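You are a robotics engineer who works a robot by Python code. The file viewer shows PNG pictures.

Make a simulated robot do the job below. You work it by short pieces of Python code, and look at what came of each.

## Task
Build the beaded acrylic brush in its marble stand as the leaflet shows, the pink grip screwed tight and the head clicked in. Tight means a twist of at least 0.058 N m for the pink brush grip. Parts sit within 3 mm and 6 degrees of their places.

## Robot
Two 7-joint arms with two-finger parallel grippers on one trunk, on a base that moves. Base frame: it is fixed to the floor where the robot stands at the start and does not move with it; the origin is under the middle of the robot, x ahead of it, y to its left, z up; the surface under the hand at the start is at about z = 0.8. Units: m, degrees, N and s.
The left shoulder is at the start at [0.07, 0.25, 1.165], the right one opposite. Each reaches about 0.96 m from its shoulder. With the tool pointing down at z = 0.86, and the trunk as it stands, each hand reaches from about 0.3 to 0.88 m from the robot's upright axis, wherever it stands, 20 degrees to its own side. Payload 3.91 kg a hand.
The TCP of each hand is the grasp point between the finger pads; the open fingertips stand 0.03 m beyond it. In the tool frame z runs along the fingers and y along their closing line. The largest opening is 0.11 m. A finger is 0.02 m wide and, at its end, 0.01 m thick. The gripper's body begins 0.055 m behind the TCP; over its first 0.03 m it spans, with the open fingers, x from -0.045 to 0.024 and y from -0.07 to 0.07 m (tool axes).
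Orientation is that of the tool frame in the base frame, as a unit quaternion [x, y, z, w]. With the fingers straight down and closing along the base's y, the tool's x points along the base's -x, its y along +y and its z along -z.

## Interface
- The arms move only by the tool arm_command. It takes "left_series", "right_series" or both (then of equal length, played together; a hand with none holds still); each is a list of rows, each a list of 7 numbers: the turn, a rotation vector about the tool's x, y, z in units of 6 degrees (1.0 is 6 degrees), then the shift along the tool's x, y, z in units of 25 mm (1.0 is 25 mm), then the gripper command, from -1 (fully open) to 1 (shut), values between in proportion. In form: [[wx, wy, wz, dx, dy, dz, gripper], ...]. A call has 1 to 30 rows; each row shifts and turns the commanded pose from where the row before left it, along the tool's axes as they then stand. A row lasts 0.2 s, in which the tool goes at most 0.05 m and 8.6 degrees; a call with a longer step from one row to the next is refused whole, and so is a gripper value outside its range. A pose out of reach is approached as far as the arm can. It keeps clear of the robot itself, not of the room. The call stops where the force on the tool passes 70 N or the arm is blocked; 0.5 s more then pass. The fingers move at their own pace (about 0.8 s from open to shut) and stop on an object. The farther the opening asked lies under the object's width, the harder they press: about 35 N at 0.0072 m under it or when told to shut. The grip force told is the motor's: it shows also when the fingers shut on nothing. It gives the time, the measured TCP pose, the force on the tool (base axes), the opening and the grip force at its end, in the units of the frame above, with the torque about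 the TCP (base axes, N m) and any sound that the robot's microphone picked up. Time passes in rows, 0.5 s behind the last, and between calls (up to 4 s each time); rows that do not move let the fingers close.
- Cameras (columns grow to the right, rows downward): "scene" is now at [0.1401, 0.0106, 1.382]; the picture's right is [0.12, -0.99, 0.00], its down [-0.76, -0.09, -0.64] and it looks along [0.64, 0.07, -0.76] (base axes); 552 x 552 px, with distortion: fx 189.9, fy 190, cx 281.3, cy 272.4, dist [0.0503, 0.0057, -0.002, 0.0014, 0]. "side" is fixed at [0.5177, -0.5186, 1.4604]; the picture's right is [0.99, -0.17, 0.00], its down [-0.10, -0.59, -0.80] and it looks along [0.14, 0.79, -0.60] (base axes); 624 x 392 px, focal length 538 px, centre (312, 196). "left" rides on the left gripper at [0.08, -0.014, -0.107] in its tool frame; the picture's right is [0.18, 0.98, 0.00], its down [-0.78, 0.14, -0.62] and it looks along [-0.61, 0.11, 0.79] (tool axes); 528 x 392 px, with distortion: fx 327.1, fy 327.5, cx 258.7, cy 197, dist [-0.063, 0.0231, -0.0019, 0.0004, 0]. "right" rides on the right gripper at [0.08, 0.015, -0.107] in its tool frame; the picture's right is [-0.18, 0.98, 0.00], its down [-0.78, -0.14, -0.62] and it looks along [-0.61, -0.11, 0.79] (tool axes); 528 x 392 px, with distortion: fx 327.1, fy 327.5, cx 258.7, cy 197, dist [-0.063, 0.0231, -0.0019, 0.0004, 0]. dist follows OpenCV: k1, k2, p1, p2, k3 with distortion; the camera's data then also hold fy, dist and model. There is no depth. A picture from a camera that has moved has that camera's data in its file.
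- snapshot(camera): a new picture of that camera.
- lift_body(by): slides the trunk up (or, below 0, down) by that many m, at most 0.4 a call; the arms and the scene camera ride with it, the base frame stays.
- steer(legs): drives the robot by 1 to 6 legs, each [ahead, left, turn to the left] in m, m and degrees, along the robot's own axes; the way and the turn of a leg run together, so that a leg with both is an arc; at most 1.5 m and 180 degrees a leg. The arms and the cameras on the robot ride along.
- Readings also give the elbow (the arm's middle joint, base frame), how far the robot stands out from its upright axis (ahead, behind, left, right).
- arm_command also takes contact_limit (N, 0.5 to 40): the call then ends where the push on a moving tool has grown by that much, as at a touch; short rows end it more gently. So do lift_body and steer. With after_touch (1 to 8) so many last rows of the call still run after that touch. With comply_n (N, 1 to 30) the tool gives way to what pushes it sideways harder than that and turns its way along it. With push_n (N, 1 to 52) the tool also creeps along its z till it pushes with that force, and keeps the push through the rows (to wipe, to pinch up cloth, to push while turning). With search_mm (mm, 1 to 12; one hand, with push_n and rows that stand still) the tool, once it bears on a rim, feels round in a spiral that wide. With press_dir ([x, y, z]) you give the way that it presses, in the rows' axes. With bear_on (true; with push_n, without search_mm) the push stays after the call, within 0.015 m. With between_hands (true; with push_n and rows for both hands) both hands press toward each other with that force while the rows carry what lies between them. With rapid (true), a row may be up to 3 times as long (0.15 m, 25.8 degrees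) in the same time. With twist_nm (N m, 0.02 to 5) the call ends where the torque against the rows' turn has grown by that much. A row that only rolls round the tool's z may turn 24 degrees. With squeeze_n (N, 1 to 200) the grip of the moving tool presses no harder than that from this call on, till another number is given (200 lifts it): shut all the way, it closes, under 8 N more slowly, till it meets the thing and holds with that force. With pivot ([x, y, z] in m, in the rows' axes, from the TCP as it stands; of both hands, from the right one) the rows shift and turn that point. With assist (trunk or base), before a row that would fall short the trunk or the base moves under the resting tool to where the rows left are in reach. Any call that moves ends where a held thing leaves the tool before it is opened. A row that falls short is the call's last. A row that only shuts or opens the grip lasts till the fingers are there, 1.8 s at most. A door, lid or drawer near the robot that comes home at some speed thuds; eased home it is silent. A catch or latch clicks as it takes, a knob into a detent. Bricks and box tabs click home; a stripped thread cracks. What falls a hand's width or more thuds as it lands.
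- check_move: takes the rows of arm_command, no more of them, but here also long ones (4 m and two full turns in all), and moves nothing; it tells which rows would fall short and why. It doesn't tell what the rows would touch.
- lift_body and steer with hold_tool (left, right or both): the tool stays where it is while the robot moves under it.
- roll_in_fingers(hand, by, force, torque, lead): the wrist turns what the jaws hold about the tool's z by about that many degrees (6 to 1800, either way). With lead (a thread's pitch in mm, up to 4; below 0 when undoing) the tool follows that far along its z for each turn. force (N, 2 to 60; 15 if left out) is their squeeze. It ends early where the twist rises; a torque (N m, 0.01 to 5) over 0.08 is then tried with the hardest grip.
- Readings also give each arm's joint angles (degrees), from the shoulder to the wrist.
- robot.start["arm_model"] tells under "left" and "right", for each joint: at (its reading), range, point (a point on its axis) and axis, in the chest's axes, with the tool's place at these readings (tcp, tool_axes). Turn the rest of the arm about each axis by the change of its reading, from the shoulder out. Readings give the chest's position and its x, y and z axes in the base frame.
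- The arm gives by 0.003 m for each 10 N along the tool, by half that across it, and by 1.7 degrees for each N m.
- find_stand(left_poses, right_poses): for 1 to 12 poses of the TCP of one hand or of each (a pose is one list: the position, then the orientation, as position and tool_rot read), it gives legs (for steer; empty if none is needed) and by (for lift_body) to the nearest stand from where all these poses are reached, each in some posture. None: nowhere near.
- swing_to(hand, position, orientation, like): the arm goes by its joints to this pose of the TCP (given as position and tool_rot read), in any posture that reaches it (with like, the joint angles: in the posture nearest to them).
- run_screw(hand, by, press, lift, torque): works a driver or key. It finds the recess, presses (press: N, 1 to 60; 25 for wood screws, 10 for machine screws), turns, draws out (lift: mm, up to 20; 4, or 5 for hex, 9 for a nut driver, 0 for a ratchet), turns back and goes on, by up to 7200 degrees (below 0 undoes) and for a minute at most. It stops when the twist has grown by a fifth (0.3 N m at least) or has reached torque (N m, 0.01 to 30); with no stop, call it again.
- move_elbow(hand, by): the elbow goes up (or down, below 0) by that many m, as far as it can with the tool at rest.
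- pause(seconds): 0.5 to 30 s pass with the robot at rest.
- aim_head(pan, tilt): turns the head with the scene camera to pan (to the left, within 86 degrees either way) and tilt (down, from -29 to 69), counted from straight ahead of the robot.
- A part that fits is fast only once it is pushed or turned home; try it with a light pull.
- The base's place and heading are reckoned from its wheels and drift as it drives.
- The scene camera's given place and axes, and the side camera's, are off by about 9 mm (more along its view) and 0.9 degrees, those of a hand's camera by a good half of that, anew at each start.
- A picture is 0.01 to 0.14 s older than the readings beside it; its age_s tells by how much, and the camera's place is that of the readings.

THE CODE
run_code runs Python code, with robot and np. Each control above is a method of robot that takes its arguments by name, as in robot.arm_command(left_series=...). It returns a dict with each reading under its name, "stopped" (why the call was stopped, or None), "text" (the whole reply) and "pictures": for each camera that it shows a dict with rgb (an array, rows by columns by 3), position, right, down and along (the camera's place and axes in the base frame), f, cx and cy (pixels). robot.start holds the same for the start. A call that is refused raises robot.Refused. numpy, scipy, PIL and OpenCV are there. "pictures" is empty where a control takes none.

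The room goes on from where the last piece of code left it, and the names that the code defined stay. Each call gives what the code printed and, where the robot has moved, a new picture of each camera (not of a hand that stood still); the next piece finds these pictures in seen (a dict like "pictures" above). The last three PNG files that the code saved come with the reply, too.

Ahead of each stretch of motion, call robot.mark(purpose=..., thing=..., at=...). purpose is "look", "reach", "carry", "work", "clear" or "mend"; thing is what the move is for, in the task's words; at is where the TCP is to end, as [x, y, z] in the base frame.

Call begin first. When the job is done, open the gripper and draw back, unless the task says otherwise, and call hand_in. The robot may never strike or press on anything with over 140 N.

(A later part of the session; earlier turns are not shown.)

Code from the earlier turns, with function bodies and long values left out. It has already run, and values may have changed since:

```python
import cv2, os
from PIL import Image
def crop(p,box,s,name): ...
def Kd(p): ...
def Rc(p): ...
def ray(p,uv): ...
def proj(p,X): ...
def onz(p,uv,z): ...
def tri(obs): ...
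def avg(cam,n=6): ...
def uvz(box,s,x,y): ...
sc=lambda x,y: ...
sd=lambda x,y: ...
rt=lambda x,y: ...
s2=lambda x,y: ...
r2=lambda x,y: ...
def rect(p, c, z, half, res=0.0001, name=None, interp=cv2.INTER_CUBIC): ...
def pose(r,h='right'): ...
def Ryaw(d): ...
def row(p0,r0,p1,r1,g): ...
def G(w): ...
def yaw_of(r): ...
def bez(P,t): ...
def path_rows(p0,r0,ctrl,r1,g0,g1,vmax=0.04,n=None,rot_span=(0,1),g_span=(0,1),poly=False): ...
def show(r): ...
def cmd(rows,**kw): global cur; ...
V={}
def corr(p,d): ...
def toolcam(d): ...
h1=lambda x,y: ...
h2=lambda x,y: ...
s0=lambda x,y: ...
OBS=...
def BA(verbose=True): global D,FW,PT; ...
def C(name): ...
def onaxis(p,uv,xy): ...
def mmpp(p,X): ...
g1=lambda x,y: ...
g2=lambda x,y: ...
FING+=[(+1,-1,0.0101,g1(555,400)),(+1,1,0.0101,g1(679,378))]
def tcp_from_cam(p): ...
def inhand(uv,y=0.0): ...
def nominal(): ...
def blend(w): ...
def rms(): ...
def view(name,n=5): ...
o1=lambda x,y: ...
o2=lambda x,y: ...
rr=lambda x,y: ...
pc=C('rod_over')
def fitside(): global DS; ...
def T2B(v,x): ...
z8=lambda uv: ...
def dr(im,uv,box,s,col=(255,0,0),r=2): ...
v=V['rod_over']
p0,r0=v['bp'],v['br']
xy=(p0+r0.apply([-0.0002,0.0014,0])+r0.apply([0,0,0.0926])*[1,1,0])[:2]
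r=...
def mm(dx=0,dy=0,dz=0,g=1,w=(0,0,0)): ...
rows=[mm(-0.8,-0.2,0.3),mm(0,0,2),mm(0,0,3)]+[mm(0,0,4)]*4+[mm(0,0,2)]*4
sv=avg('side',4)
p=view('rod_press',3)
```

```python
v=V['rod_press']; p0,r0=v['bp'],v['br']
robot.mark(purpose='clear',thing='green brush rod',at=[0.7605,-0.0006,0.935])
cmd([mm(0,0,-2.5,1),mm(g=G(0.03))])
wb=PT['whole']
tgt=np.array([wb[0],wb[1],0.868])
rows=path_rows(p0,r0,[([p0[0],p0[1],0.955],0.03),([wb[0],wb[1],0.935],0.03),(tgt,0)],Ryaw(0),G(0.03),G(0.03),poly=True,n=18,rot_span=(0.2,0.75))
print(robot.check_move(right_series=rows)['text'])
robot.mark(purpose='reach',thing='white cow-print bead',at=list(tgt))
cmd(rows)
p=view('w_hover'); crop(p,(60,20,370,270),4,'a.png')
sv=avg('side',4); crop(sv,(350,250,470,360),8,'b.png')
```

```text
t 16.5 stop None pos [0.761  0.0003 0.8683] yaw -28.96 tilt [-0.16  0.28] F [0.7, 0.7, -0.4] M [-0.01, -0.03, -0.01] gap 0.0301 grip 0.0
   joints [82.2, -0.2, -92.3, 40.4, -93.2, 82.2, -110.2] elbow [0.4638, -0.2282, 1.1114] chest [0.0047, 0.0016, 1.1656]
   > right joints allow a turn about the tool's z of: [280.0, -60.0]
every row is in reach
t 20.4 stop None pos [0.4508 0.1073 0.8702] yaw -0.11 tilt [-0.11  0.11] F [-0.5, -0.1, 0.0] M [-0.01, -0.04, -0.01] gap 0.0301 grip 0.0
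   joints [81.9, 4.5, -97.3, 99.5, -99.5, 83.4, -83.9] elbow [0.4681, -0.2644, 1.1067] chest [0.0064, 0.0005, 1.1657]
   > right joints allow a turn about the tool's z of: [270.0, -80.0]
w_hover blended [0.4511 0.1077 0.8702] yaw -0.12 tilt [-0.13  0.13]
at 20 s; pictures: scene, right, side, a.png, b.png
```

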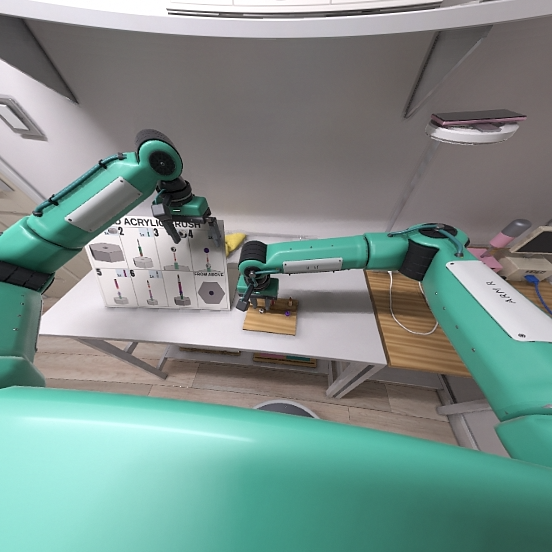

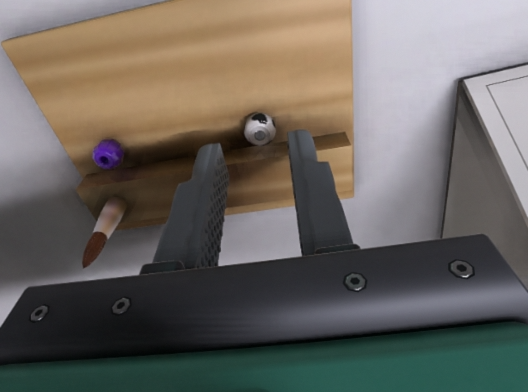

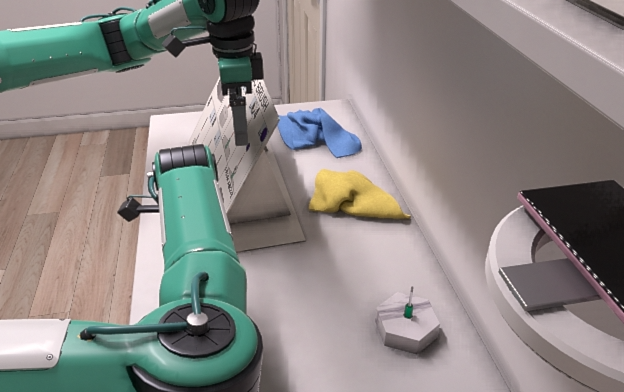

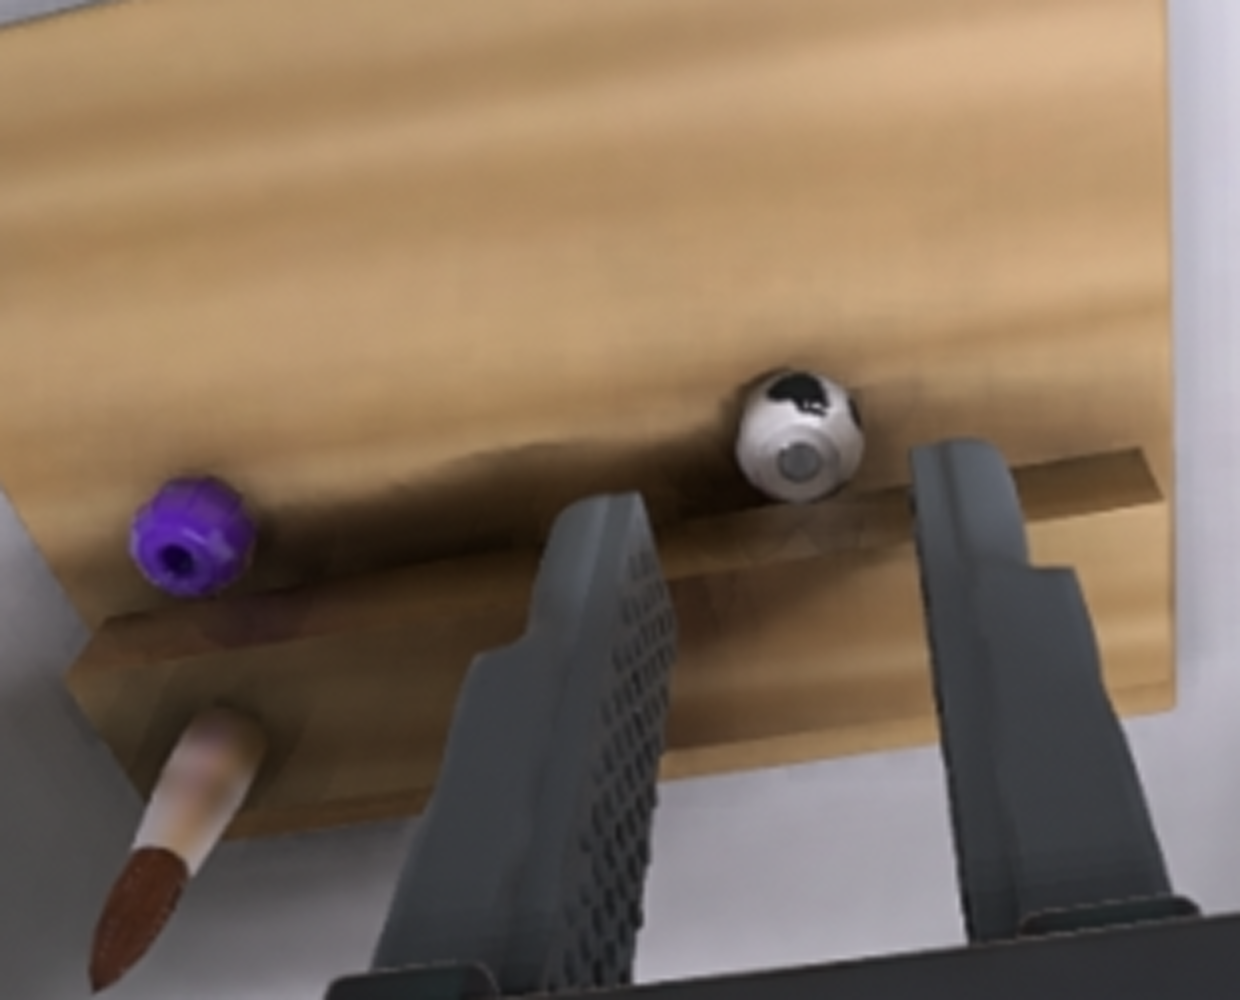

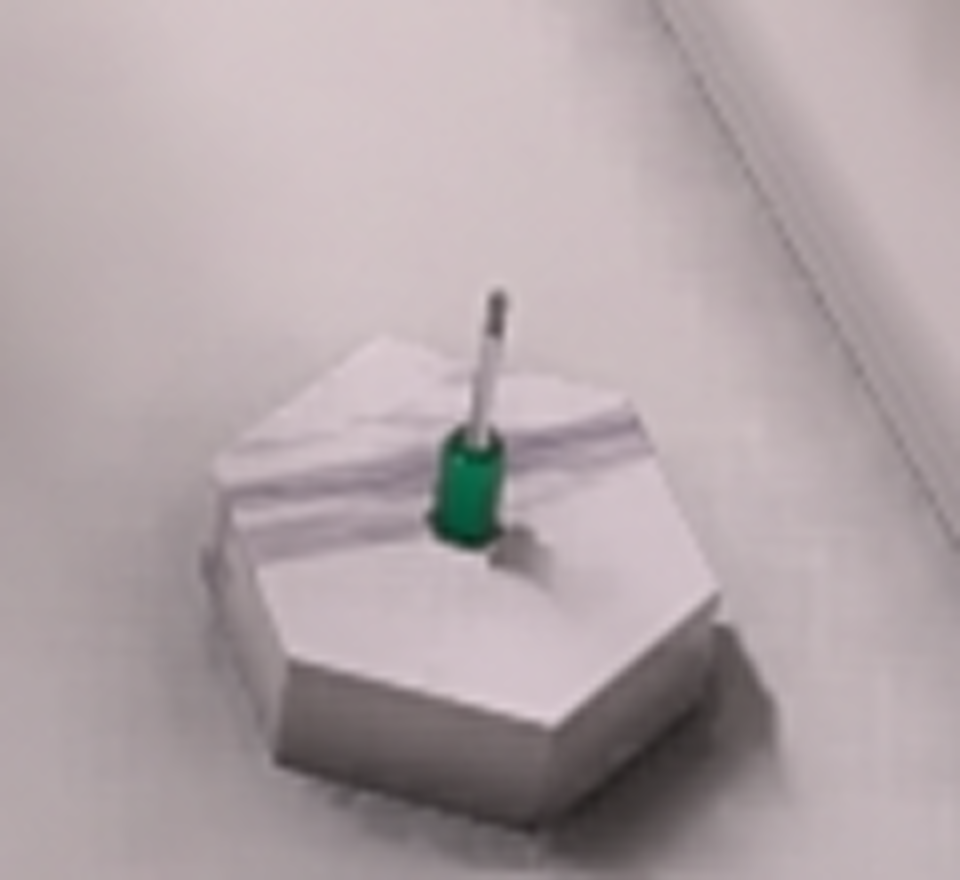

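```python
SV={'rod_free':sv}
w1=lambda x,y:uvz((60,20),4,x,y)
OBS['whole'].append(('w_hover',w1(799,461)))
OBS['wcen'].append(('w_hover',w1(800,436)))
OBS['phole'].append(('w_hover',w1(178,557)))
OBS['pcen'].append(('w_hover',w1(193,536)))
OBS['htip'].append(('w_hover',w1(94,992)))
OBS['bar3'].append(('w_hover',w1(1164,499)))
OBS['bar2'].append(('w_hover',w1(66,681)))
OBS['c2'].append(('w_hover',w1(1174,708)))
i1=lambda x,y:uvz((150,60),5,x,y)
OBS['sa']+=[('rod_in',i1(86,185)),('rod_home',i1(30,270))]
OBS['sd']+=[('rod_in',i1(915,36)),('rod_home',i1(959,106))]
OBS['sc']+=[('rod_in',i1(228,573)),('rod_home',i1(193,683))]
OBS['se']=[('rod_over',o2(960,765)),('rod_in',i1(935,463)),('rod_home',i1(974,572))]
FING+=[(+1,-1,0.0301,w1(638,492)),(+1,1,0.0301,w1(911,448))]
BA()
print(proj(C('w_hover'),PT['pinktop']),proj(C('w_hover'),PT['pinktop']-[0,0,0.043]))
v=V['w_hover']
for n in ('whole','wcen'):
    X=onz(C('w_hover'),OBS[n][-1][1],PT[n][2]); print(X,v['br'].inv().apply(X-v['bp']))
```

```text
D mm [ 1.4513 -2.076   3.7368] deg [-0.4393 -0.191   0.0012] sd [0.2459 0.5285 0.7592] [0.1061 0.0835 0.0762] finger [0.0095 0.0299 0.0008]
rms 0.5518922197819696 fing res [ 0.7 -0.2 -0.4 -0.4 -0.3  0.   1.3 -1.1  1.3 -0.2  0.2  2.4 -0.7 -0.2
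 -0.9 -0.5 -0.1  0.1 -0.2  0.4 -0.4  0.2]
whole [0.451  0.1092 0.82  ] [0.33 0.29 0.96] [[-0.0, 0.0], [-0.0, 0.1], [0.0, 0.1], [0.2, -0.6]]
phole [0.4499 0.021  0.8199] [0.37 0.42 0.93] [[0.0, 0.2], [0.1, -0.5], [-0.1, -0.2], [-0.3, 0.2]]
pcen [0.4498 0.0212 0.8141] [0.37 0.43 0.94] [[-0.2, 0.2], [0.0, -0.6], [-0.2, 0.2], [0.0, -0.1]]
htip [0.4794 0.0156 0.8721] [0.39 0.39 0.89] [[-0.1, 0.2], [-0.2, -0.4], [-0.0, 0.0]]
gtop [0.4795 0.1358 0.8525] [0.4  0.32 1.05] [[-0.0, 0.1], [-0.2, -0.2]]
bar3 [0.4646 0.1559 0.8218] [0.35 0.25 1.01] [[-0.3, -0.0], [-0.6, -0.2], [0.4, -0.3], [0.3, 0.1]]
bar2 [ 0.4648 -0.004   0.8226] [0.4  0.5  0.95] [[0.4, 0.7], [0.1, -0.5], [0.2, 0.3], [-0.5, -0.5]]
bar1 [ 0.4942 -0.0041  0.8227] [0.44 0.5  0.97] [[0.1, 0.8], [0.0, -0.3], [-0.3, -0.2]]
c1 [ 0.5141 -0.0083  0.8062] [0.48 0.53 1.01] [[0.0, 0.6], [-0.2, -0.8], [0.0, 0.2]]
c2 [0.514  0.1606 0.8055] [0.47 0.28 1.07] [[-0.2, 0.4], [-0.6, -0.1], [0.3, -0.1], [0.4, -0.2]]
pinktop [0.4792 0.0758 0.8659] [0.37 0.4  0.91] [[0.0, 0.3], [0.0, -0.1]]
wcen [0.4511 0.1092 0.8136] [0.33 0.3  0.97] [[0.1, -0.3], [-0.1, -0.4], [0.0, 0.1], [-0.1, 0.2]]
bar4 [0.494  0.1558 0.8226] [1.37 0.67 3.04] [[-0.8, 0.0], [0.6, -0.3]]
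sa [ 0.7176 -0.0266  0.83  ] [0.3  0.51 1.31] [[-0.0, 0.1], [-0.3, -0.1], [0.4, -0.3], [-0.1, 0.8]]
sb [0.7176 0.0226 0.8298] [0.38 0.34 1.55] [[-0.0, 0.2], [-0.2, 0.1]]
sd [0.7588 0.0488 0.831 ] [0.7  0.25 1.83] [[0.3, -0.0], [-0.1, 0.3], [-0.0, -0.6], [0.1, 0.8]]
sc [ 0.7612 -0.0504  0.8306] [0.46 0.68 1.36] [[0.3, -0.3], [-0.5, 0.3], [0.1, -0.5], [0.2, 0.7]]
hole [ 0.7594 -0.0004  0.8305] [0.62 0.49 1.7 ] [[0.3, -0.1], [-0.2, 0.2]]
se [0.8019 0.0249 0.8317] [1.47 0.47 2.43] [[0.1, -0.0], [-0.1, -0.1], [-0.0, 0.5]]
tool cam [ 0.0792  0.016  -0.1039]
[201.4888 243.6905] [211.6612 189.4564]
[0.4513 0.1091 0.82  ] [-0.0003  0.0013  0.0502]
[0.451  0.1093 0.8136] [0.     0.0015 0.0566]
at 20 s; pictures: none, as the robot has not moved
```

```python
v=V['w_hover']; p0,r0=v['bp'],v['br']
tgt=np.array([0.4510,0.1092,0.8386])
rows=path_rows(p0,r0,[[tgt[0],tgt[1],0.86],tgt],Ryaw(0),G(0.03),G(0.025),n=4)
rows+=[mm(g=G(0.025)),mm(g=1)]
robot.mark(purpose='reach',thing='white cow-print bead',at=list(tgt))
cmd(rows,squeeze_n=15)
p=view('w_grip'); crop(p,(190,100,320,220),8,'a.png')
```

```text
t 22.3 stop None pos [0.4506 0.11   0.8382] yaw 0.34 tilt [-0.11 -0.11] F [-0.6, -0.4, 0.2] M [0.01, 0.0, 0.01] gap 0.0152 grip 13.2
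   joints [79.6, 3.8, -99.6, 97.6, -101.9, 81.4, -84.8] elbow [0.4641, -0.257, 1.0879] chest [0.0063, 0.0006, 1.1657]
   > right joints allow a turn about the tool's z of: [270.0, -80.0]
w_grip blended [0.4508 0.1098 0.838 ] yaw 0.38 tilt [-0.09 -0.09]
at 22 s; pictures: scene, right, side, a.png
```

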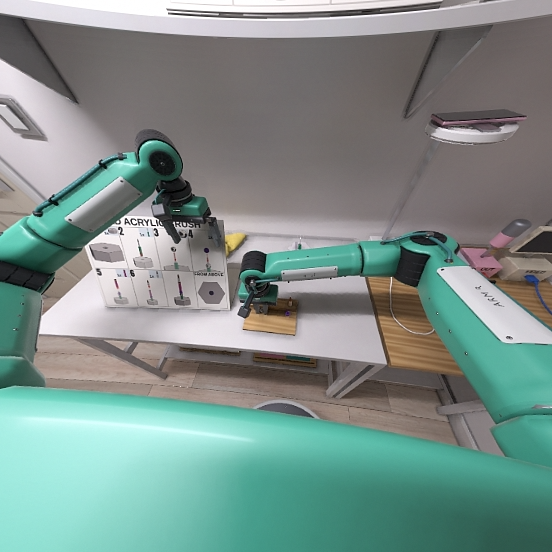

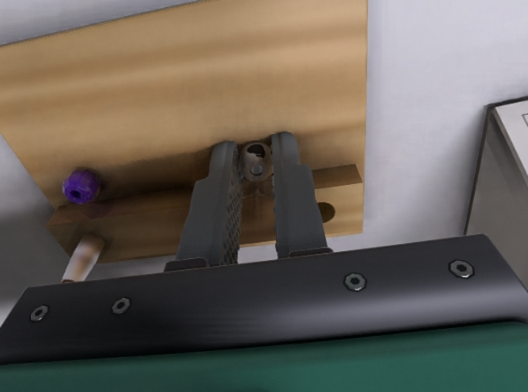

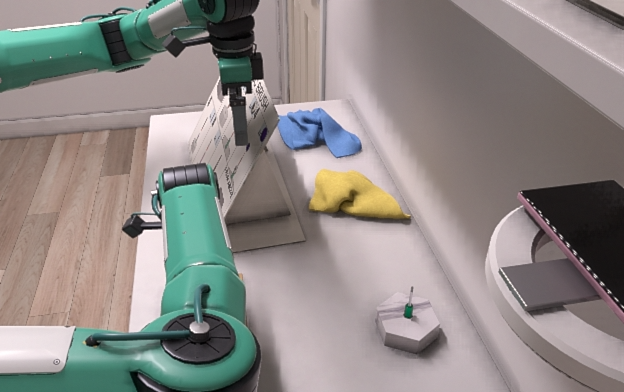

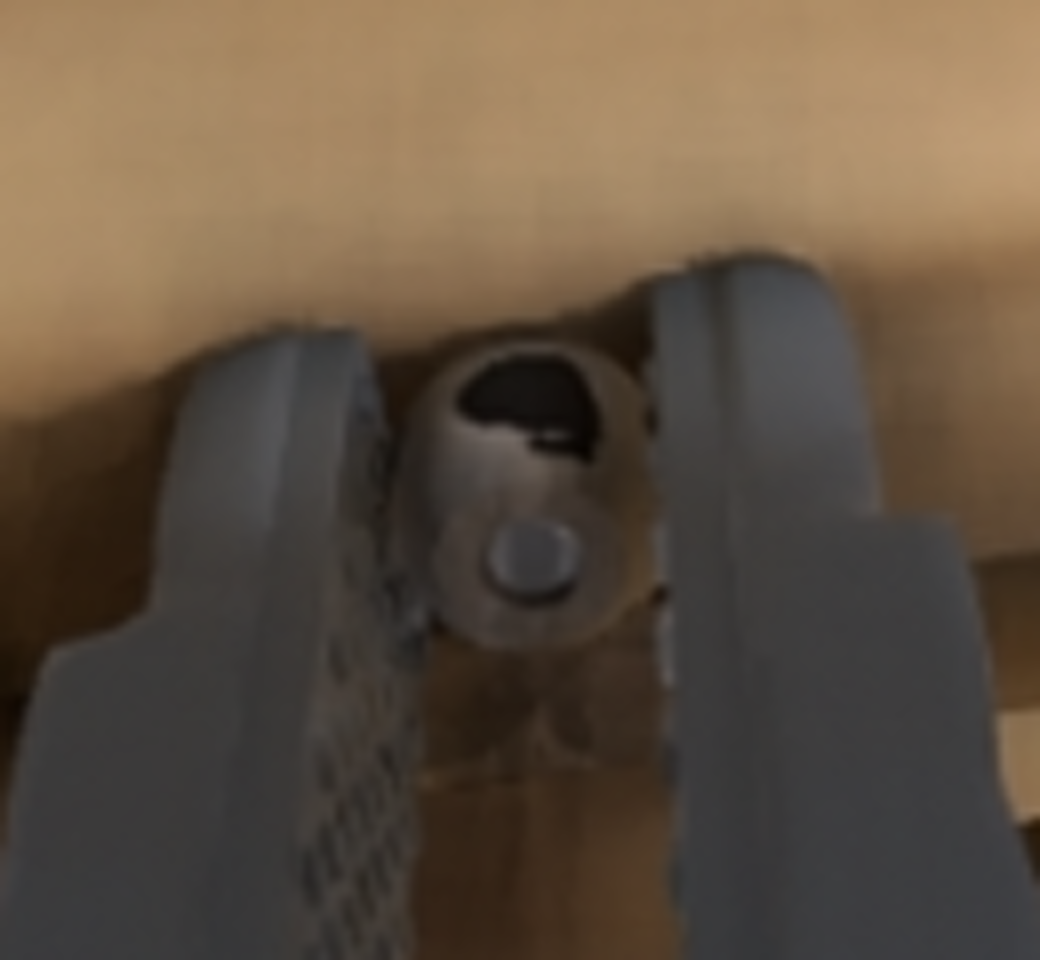

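```python
v=V['w_grip']; p0,r0=v['bp'],v['br']
tgt=np.array([0.7600,-0.0006,0.940])
rows=path_rows(p0,r0,[([p0[0],p0[1],0.945],0.05),(tgt,0)],Ryaw(0),1,1,poly=True,n=16)
print(robot.check_move(right_series=rows)['text'])
robot.mark(purpose='carry',thing='white cow-print bead',at=list(tgt))
cmd(rows)
p=view('w_over'); crop(p,(190,60,320,210),7,'a.png')
sv=avg('side',4); SV['w_over']=sv; crop(sv,(380,245,445,330),12,'b.png'); crop(p,(160,0,350,170),6,'c.png')
```

```text
every row is in reach
t 25.9 stop None pos [ 0.7618 -0.002   0.9401] yaw -0.00 tilt [0.   0.46] F [0.6, -0.6, -0.2] M [0.02, -0.01, 0.01] gap 0.0152 grip 12.6
   joints [87.6, 1.7, -90.7, 44.5, -91.0, 87.3, -137.2] elbow [0.4689, -0.2409, 1.149] chest [0.0058, 0.002, 1.1651]
   > right joints allow a turn about the tool's z of: [310.0, -30.0]
w_over blended [ 0.7612 -0.0021  0.94  ] yaw -0.02 tilt [0.   0.45]
at 26 s; pictures: scene, right, side, a.png, b.png, c.png
```

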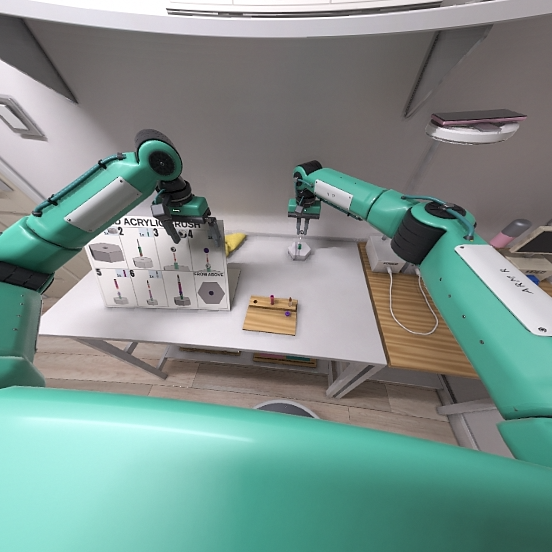

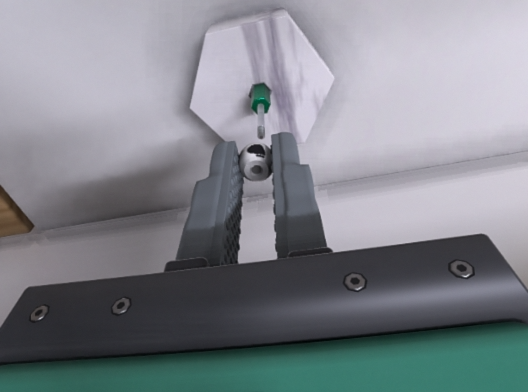

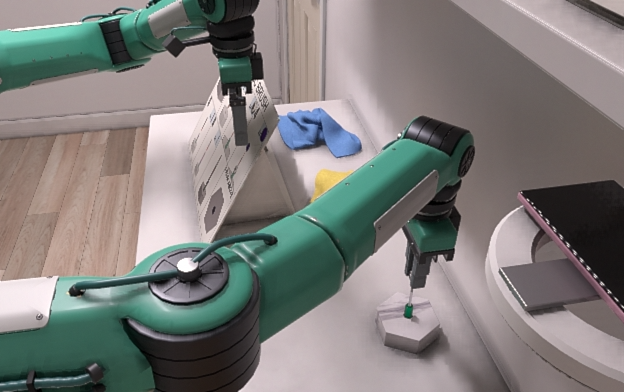

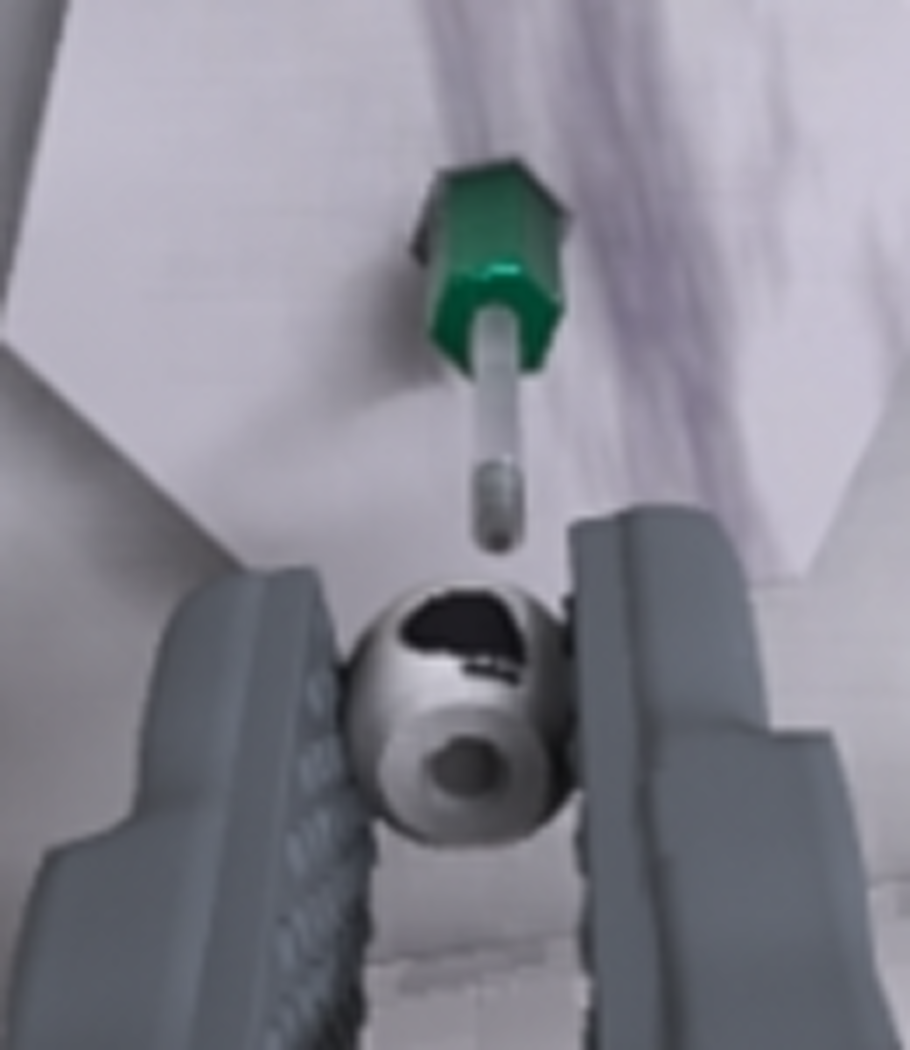

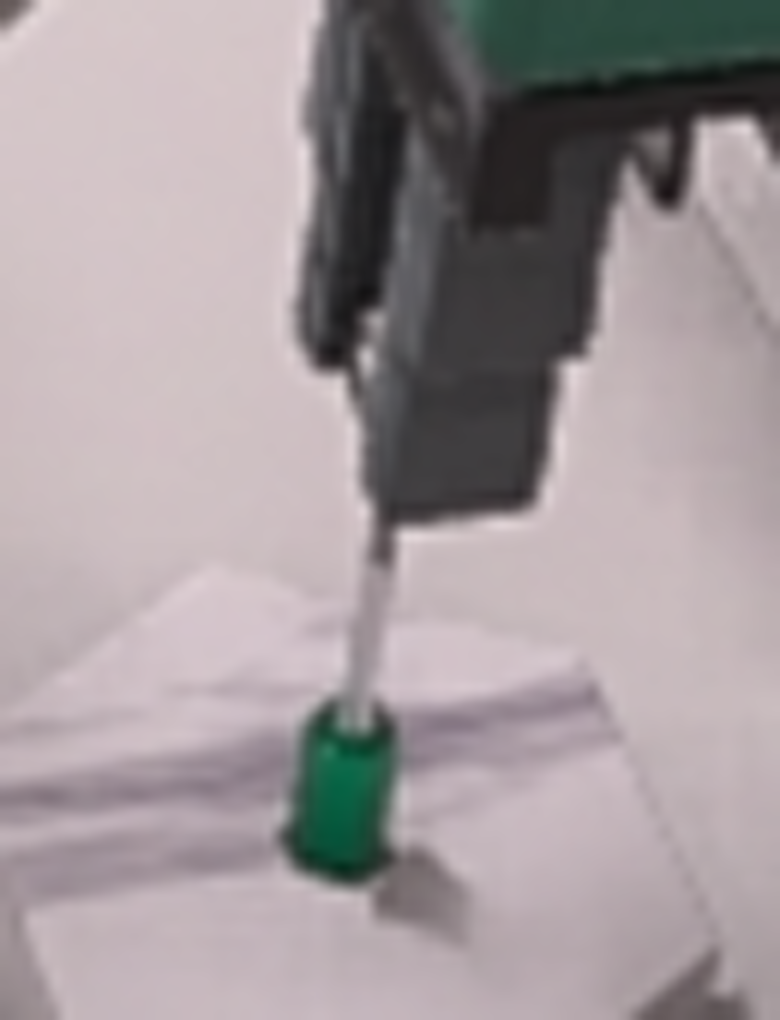

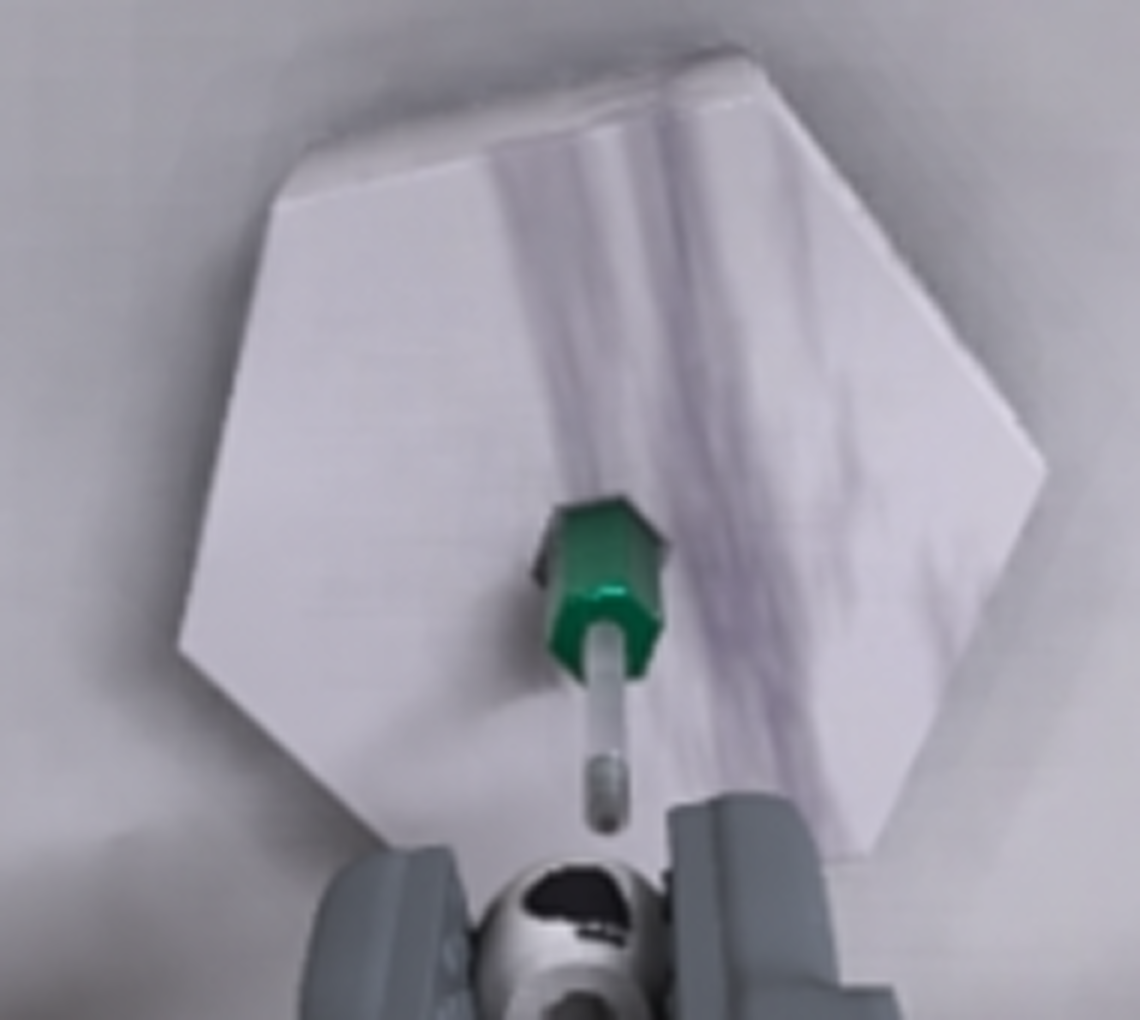

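```python
a1=lambda x,y:uvz((190,60),7,x,y); a2=lambda x,y:uvz((160,0),6,x,y)
OBS['sa'].append(('w_over',a2(274,209)));OBS['sb'].append(('w_over',a2(772,93)));OBS['sd'].append(('w_over',a2(1048,471)));OBS['sc'].append(('w_over',a2(177,649)));OBS['se'].append(('w_over',a2(868,855)))
BA(False); fitside(); print(D[:3]*1e3,np.degrees(D[3:]),[PT[k] for k in ('sa','sb','sc','sd','se')])
tc=toolcam(D); v=V['w_over']; pc=C('w_over'); cs=corr(SV['rod_free'],DS)
def B2T(v,X): return v['br'].inv().apply(X-v['bp'])
f8=lambda x,y:uvz((350,250),8,x,y)
for n,u,us,z in [('hole',a1(492,228),f8(464,525),0.8305),('htop',a1(496,324),f8(474,443),0.852),('tip',a1(498,533),f8(498,297),0.8905)]:
    X=onz(pc,u,z); Y,e=tri([(pc,u),(cs,us)]); print(n,X,B2T(v,X),'| tri',Y,e,'| side only',onz(cs,us,z))
for z in (0.017,0.018,0.019): print('bead hole',onz(tc,a1(466,766),z),'centre',onz(tc,a1(463,714),z+0.0064))
crop(SV['rod_free'],(398,280,422,322),24,'a.png')
```

```text
[ -1.2631  -1.5798 -13.1494] [ 0.5423  0.3058 -0.1895] [ 0.1  0.3  0.5 -0.4 -0.4  0.5  0.   0.1 -0.  -0.3  0.1  0.4 -0.   0.2
  0.   0.3  0.3 -0.7  0.4  0.   0.  -0.2 -0.1  0.  -0.4 -0.4 -0.5  0.1]
[ 1.4434 -2.0047  3.0203] [-0.4837 -0.1377 -0.0589] [array([ 0.7177, -0.0259,  0.8315]), array([0.7171, 0.0236, 0.8322]), array([ 0.761 , -0.0496,  0.832 ]), array([0.7585, 0.0491, 0.8322]), array([0.8018, 0.0253, 0.8324])]
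hole [0.7609 0.0004 0.8305] [0.0003 0.0017 0.1095] | tri [0.7604 0.0005 0.8309] [0.0004, 0.0004] | side only [0.7601 0.0007 0.8305]
htop [0.7616 0.0005 0.852 ] [-0.0004  0.0019  0.088 ] | tri [0.76   0.0007 0.854 ] [0.0007, 0.0007] | side only [0.7601 0.0021 0.852 ]
tip [0.7617 0.0003 0.8905] [-0.0005  0.002   0.0495] | tri [0.7598 0.0005 0.8933] [0.0005, 0.0005] | side only [0.7605 0.0029 0.8905]
bead hole [0.0006 0.0001 0.017 ] centre [ 0.0004 -0.0002  0.0234]
bead hole [-0.0001 -0.0001  0.018 ] centre [-0.0002 -0.0004  0.0244]
bead hole [-0.0007 -0.0002  0.019 ] centre [-0.0008 -0.0005  0.0254]
at 26 s; pictures: a.png
```

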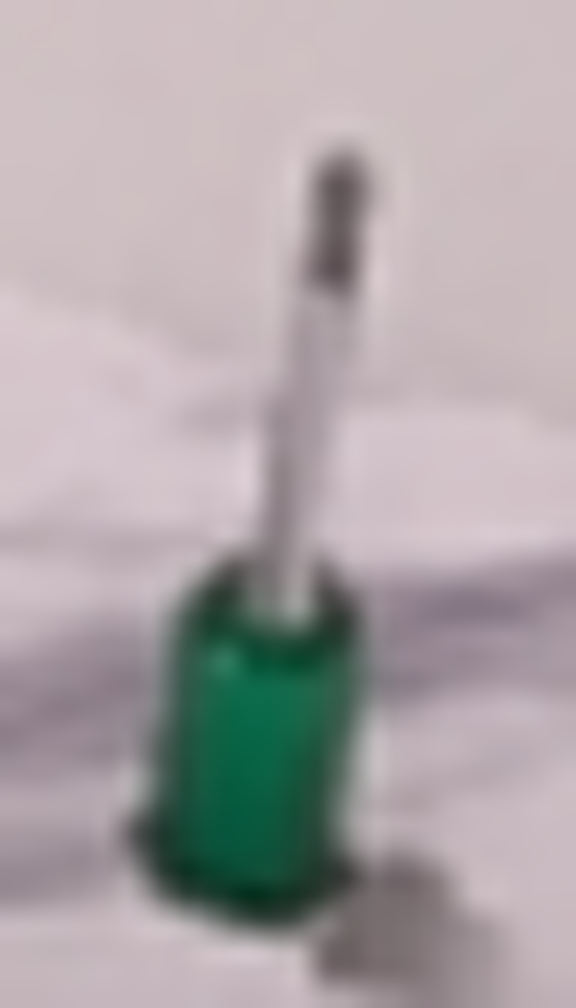

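```python
robot.mark(purpose='carry',thing='white cow-print bead',at=[0.7603,0.0,0.884])
cmd([mm(0.2,1.0,4),mm(0.2,1.1,6),mm(0,0,4.5)])
p=view('w_near'); crop(p,(200,70,310,200),8,'a.png')
sv=avg('side',4); SV['w_near']=sv
def overlay_side(sv,v,gap,box=(385,255,440,325),s=14,axis=(0.7600,0.0004)):
    cs=corr(sv,DS); im=cv2.resize(np.ascontiguousarray(sv['rgb'][box[1]:box[3],box[0]:box[2]]),None,fx=s,fy=s,interpolation=cv2.INTER_CUBIC)
    for sx in (-1,1):
        for yy in (-gap/2-0.0008,-gap/2-0.0108,gap/2+0.0008):
            for zz in (0.03,0.02): dr(im,proj(cs,T2B(v,[sx*0.0095,yy,zz])),box[:2],s,(0,255,255),3)
    for z in np.arange(0.832,0.95,0.01): dr(im,proj(cs,[axis[0],axis[1],z]),box[:2],s,(255,0,0),3)
    return im
Image.fromarray(overlay_side(sv,p,0.0152)).save('b.png')
```

```text
t 26.9 stop None pos [0.7589 0.0005 0.9253] yaw -0.11 tilt [0.   0.46] F [0.4, 0.0, 0.0] M [-0.03, -0.02, 0.02] gap 0.0152 grip 12.8
   joints [86.6, 1.2, -91.1, 43.9, -91.4, 86.2, -137.2] elbow [0.4676, -0.2398, 1.1421] chest [0.0058, 0.002, 1.1651]
   > right joints allow a turn about the tool's z of: [310.0, -30.0]
w_near blended [0.759  0.0006 0.9255] yaw -0.08 tilt [-0.    0.46]
at 27 s; pictures: scene, right, side, a.png, b.png
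```

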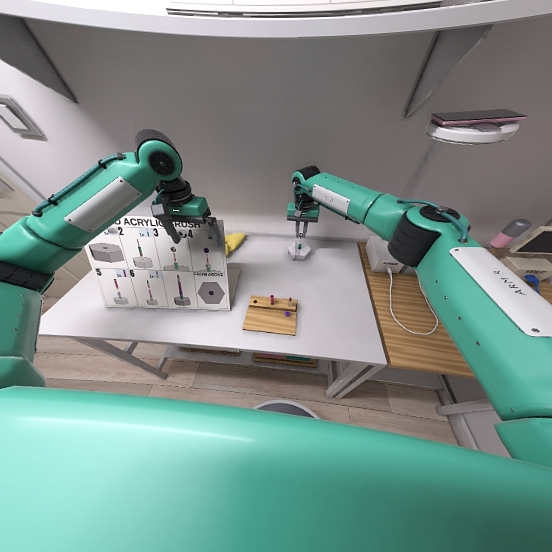

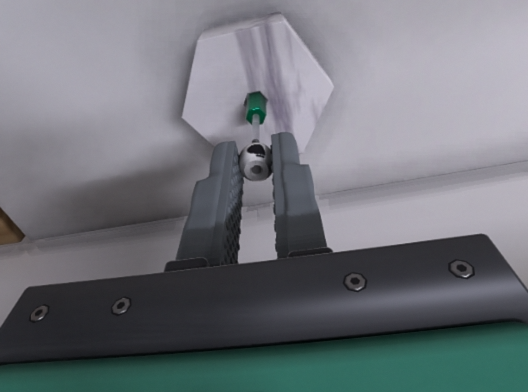

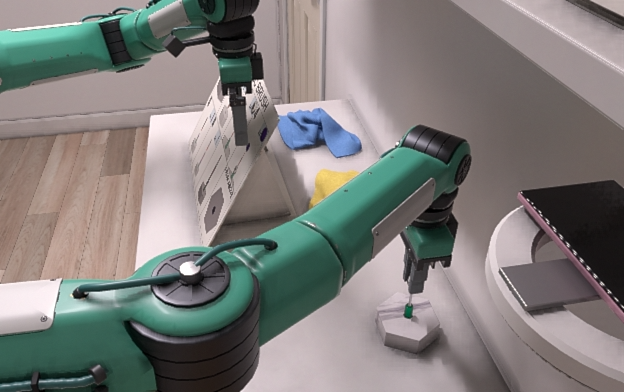

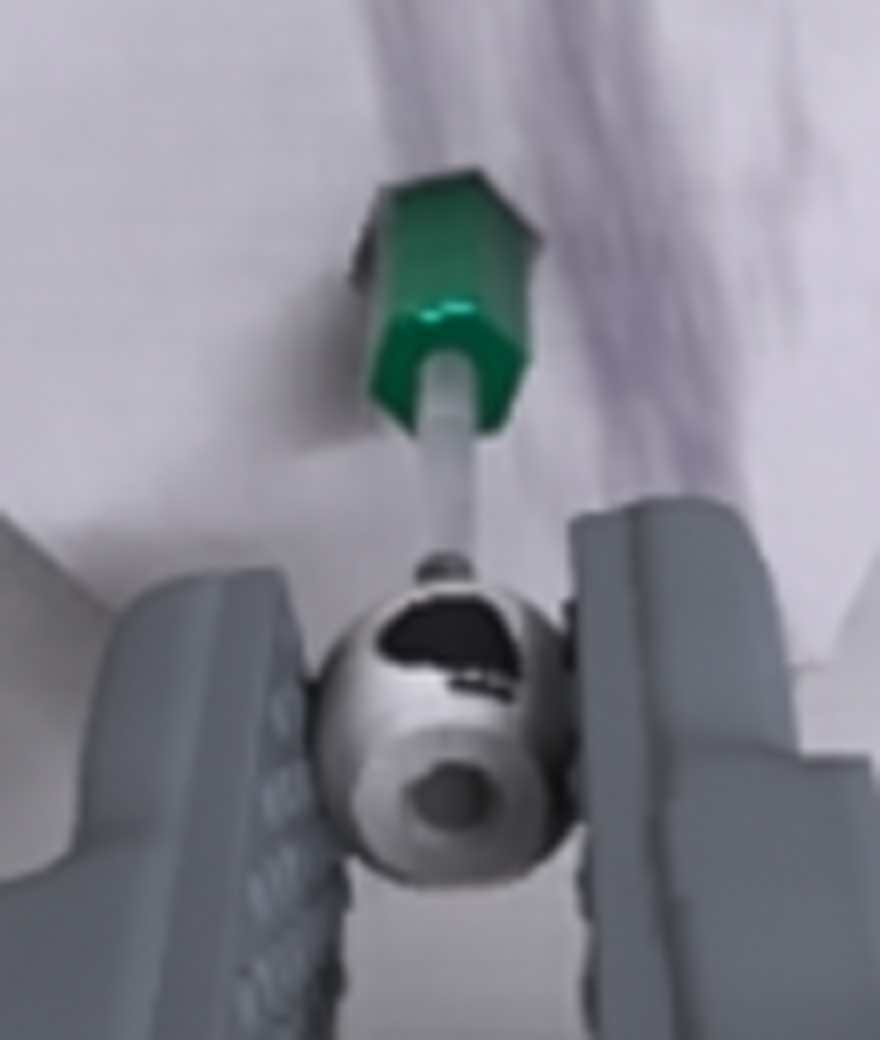

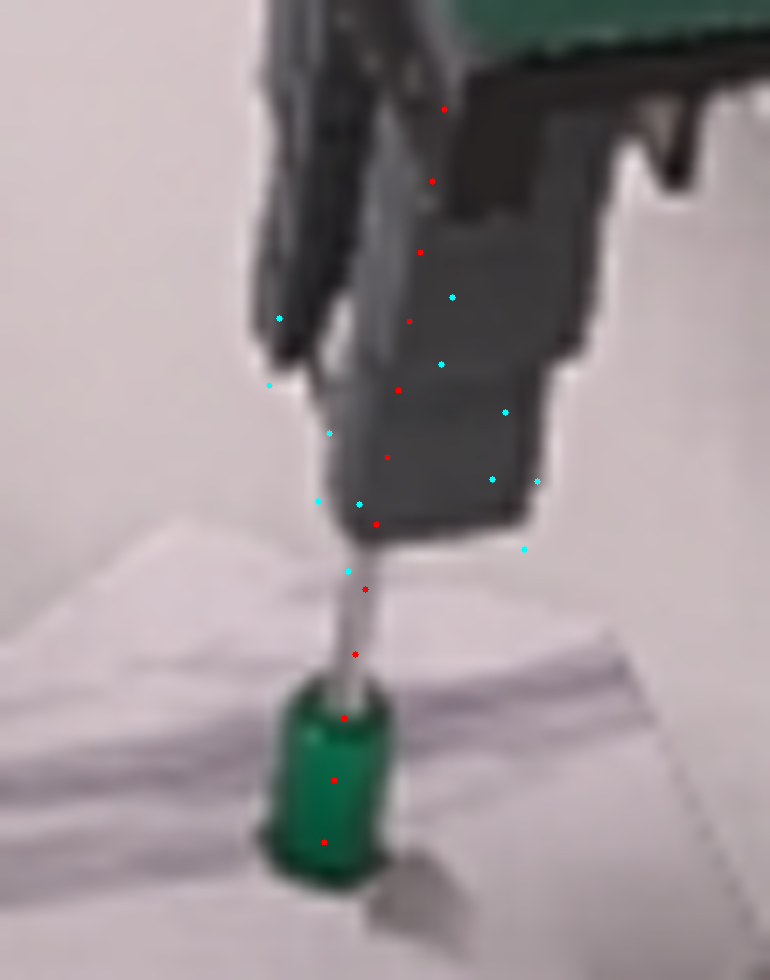

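```python
n1=lambda x,y:uvz((200,70),8,x,y)
for dz in (-0.001,0,0.001):
    print(dz,'htop',onz(tc,n1(449,372),0.0735+dz),'hole',onz(tc,n1(447,258),0.095+dz),'thread',onz(tc,n1(444,577),0.0735-0.0305+dz))
print('before',onz(tc,a1(496,324),0.088),onz(tc,a1(498,484),0.088-0.0305))
print('in hand earlier',onz(tc,uvz((150,60),5,529,551),0.0165),onz(tc,uvz((150,60),5,527,778),0.0165-0.0305))
print('bead',onz(tc,n1(452,797),0.018))
for k in ('w_over','w_near'): print(V[k]['tp'],V[k]['bp'])
```

```text
-0.001 htop [ 0.0004 -0.0008  0.0725] hole [ 0.0003 -0.0012  0.094 ] thread [ 0.0006 -0.0007  0.042 ]
0 htop [ 0.     -0.0008  0.0735] hole [-0.0001 -0.0012  0.095 ] thread [ 0.     -0.0008  0.043 ]
0.001 htop [-0.0004 -0.0009  0.0745] hole [-0.0005 -0.0013  0.096 ] thread [-0.0005 -0.001   0.044 ]
before [-0.0004  0.0019  0.088 ] [-0.0006  0.002   0.0575]
in hand earlier [ 0.0005 -0.0003  0.0165] [ 0.0008 -0.     -0.014 ]
bead [-0.0002 -0.0001  0.018 ]
[ 0.7618 -0.002   0.9401] [ 0.7612 -0.0021  0.9399]
[0.7589 0.0005 0.9253] [0.759  0.0006 0.9255]
at 27 s; pictures: none, as the robot has not moved
```

```python
rows=[mm(0.1,-0.6,1),mm(0,0,1.5),mm(0,0,2),mm(0,0,2),mm(0,0,3)]+[mm(0,0,5)]*5+[mm(0,0,3),mm(0,0,2),mm(0,0,2),mm(0,0,1.5),mm(0,0,1.5)]
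cmd(rows,contact_limit=3)
p=view('w_down'); crop(p,(200,100,310,240),8,'a.png')
```

```text
t 30.5 stop stopped in row 15 (right hand): the force on the tool changed by as much as was asked; the commanded pose now lies on the row's line, as far along as the tool got pos [ 0.7606 -0.0007  0.884 ] yaw -0.23 tilt [0.   0.23] F [0.3, -0.2, -0.2] M [-0.03, -0.03, -0.02] gap 0.0152 grip 13.0
   joints [83.5, 0.3, -92.2, 41.8, -92.6, 83.2, -138.2] elbow [0.4662, -0.2321, 1.1189] chest [0.0056, 0.0021, 1.1651]
   > right joints allow a turn about the tool's z of: [310.0, -30.0]
   > stopped in row 15 (right hand): the force on the tool changed by as much as was asked; the commanded pose now lies on the row's line, as far along as the tool got
w_down blended [ 0.7611 -0.0003  0.8841] yaw -0.20 tilt [-0.    0.26]
at 31 s; pictures: scene, right, side, a.png
```

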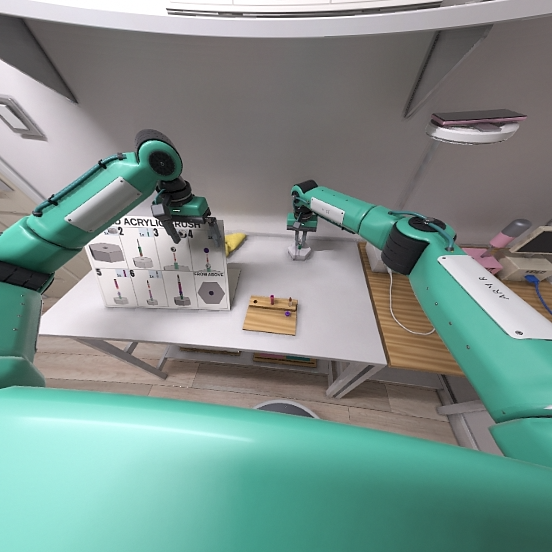

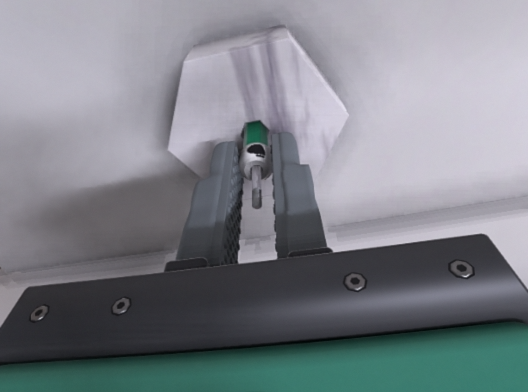

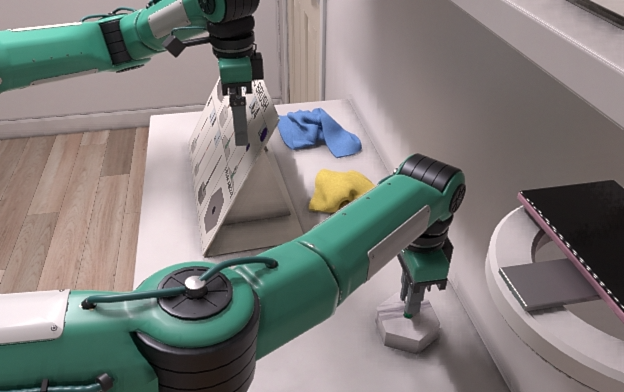

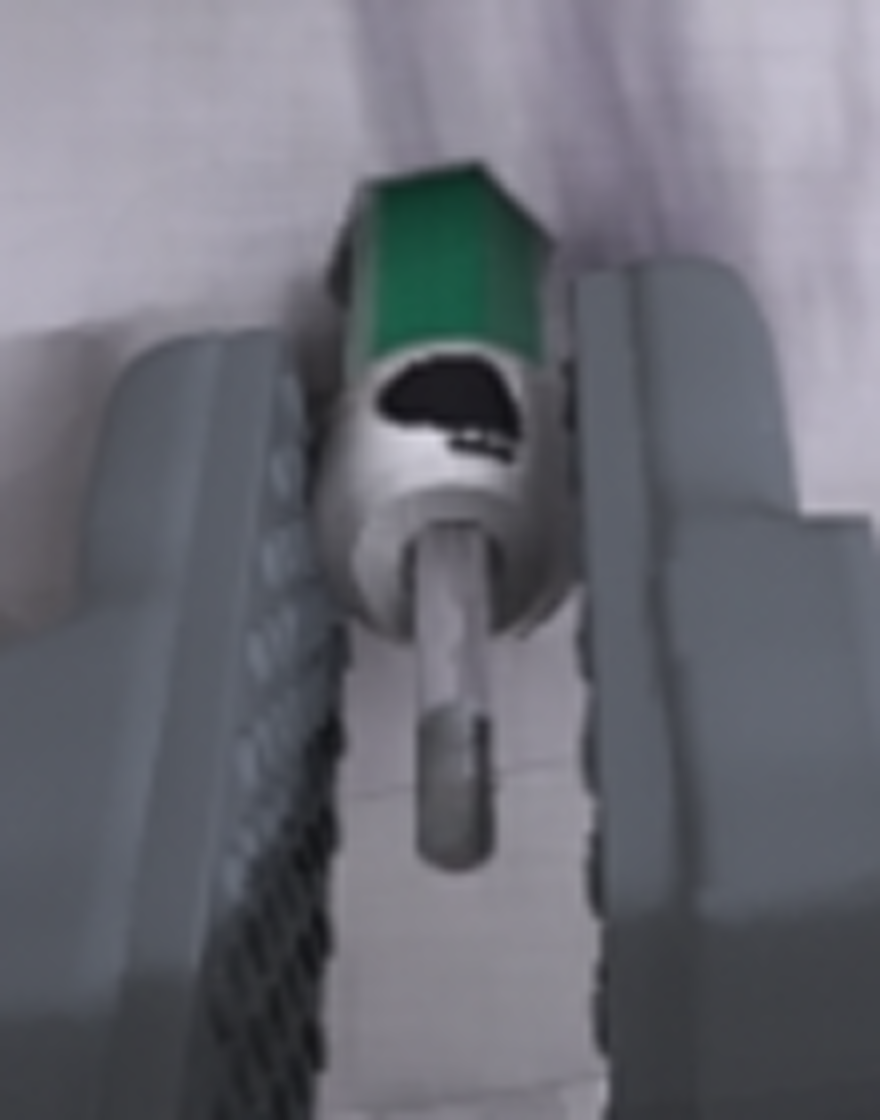

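```python
v=V['w_down']; p0,r0=v['bp'],v['br']
print('thread',onz(tc,uvz((200,100),8,454,735),0.0321-0.0305),'tip',onz(tc,uvz((200,100),8,456,840),0.0321-0.0385))
robot.mark(purpose='clear',thing='white cow-print bead',at=[0.761,0,0.935])
cmd([mm(g=G(0.03))])
pb=PT['pcen']
tgt=np.array([pb[0],pb[1],0.866])
rows=path_rows(p0,r0,[([p0[0],p0[1],0.955],0.03),([pb[0],pb[1],0.94],0.03),(tgt,0)],Ryaw(0),G(0.03),G(0.03),poly=True,n=17)
print(robot.check_move(right_series=rows)['text'])
robot.mark(purpose='reach',thing='purple bead',at=list(tgt))
cmd(rows)
p=view('p_hover'); crop(p,(170,60,480,290),4,'a.png')
sv=avg('side',4); SV['w_free']=sv; crop(sv,(380,270,440,335),14,'b.png')
```

```text
thread [-0.0002  0.0001  0.0016] tip [-0.0005  0.0002 -0.0064]
t 31.1 stop None pos [ 0.7602 -0.0009  0.8837] yaw -0.23 tilt [-0.11  0.23] F [-0.7, -0.1, 0.8] M [0.03, 0.0, -0.03] gap 0.0303 grip 0.0
   joints [83.5, 0.3, -92.2, 41.9, -92.6, 83.3, -138.1] elbow [0.4662, -0.2321, 1.1189] chest [0.0058, 0.0021, 1.1651]
   > right joints allow a turn about the tool's z of: [310.0, -30.0]
every row is in reach
t 34.8 stop None pos [0.4461 0.0199 0.8655] yaw -0.23 tilt [-0.11  0.23] F [0.4, -0.2, 0.1] M [-0.01, 0.0, 0.01] gap 0.0303 grip 0.0
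   joints [81.0, 17.2, -97.4, 110.7, -101.9, 83.4, -85.2] elbow [0.4521, -0.3492, 1.1009] chest [0.0049, 0.0005, 1.1654]
   > right joints allow a turn about the tool's z of: [270.0, -80.0]
p_hover blended [0.4462 0.0202 0.8654] yaw -0.17 tilt [-0.11  0.22]
at 35 s; pictures: scene, right, side, a.png, b.png
```

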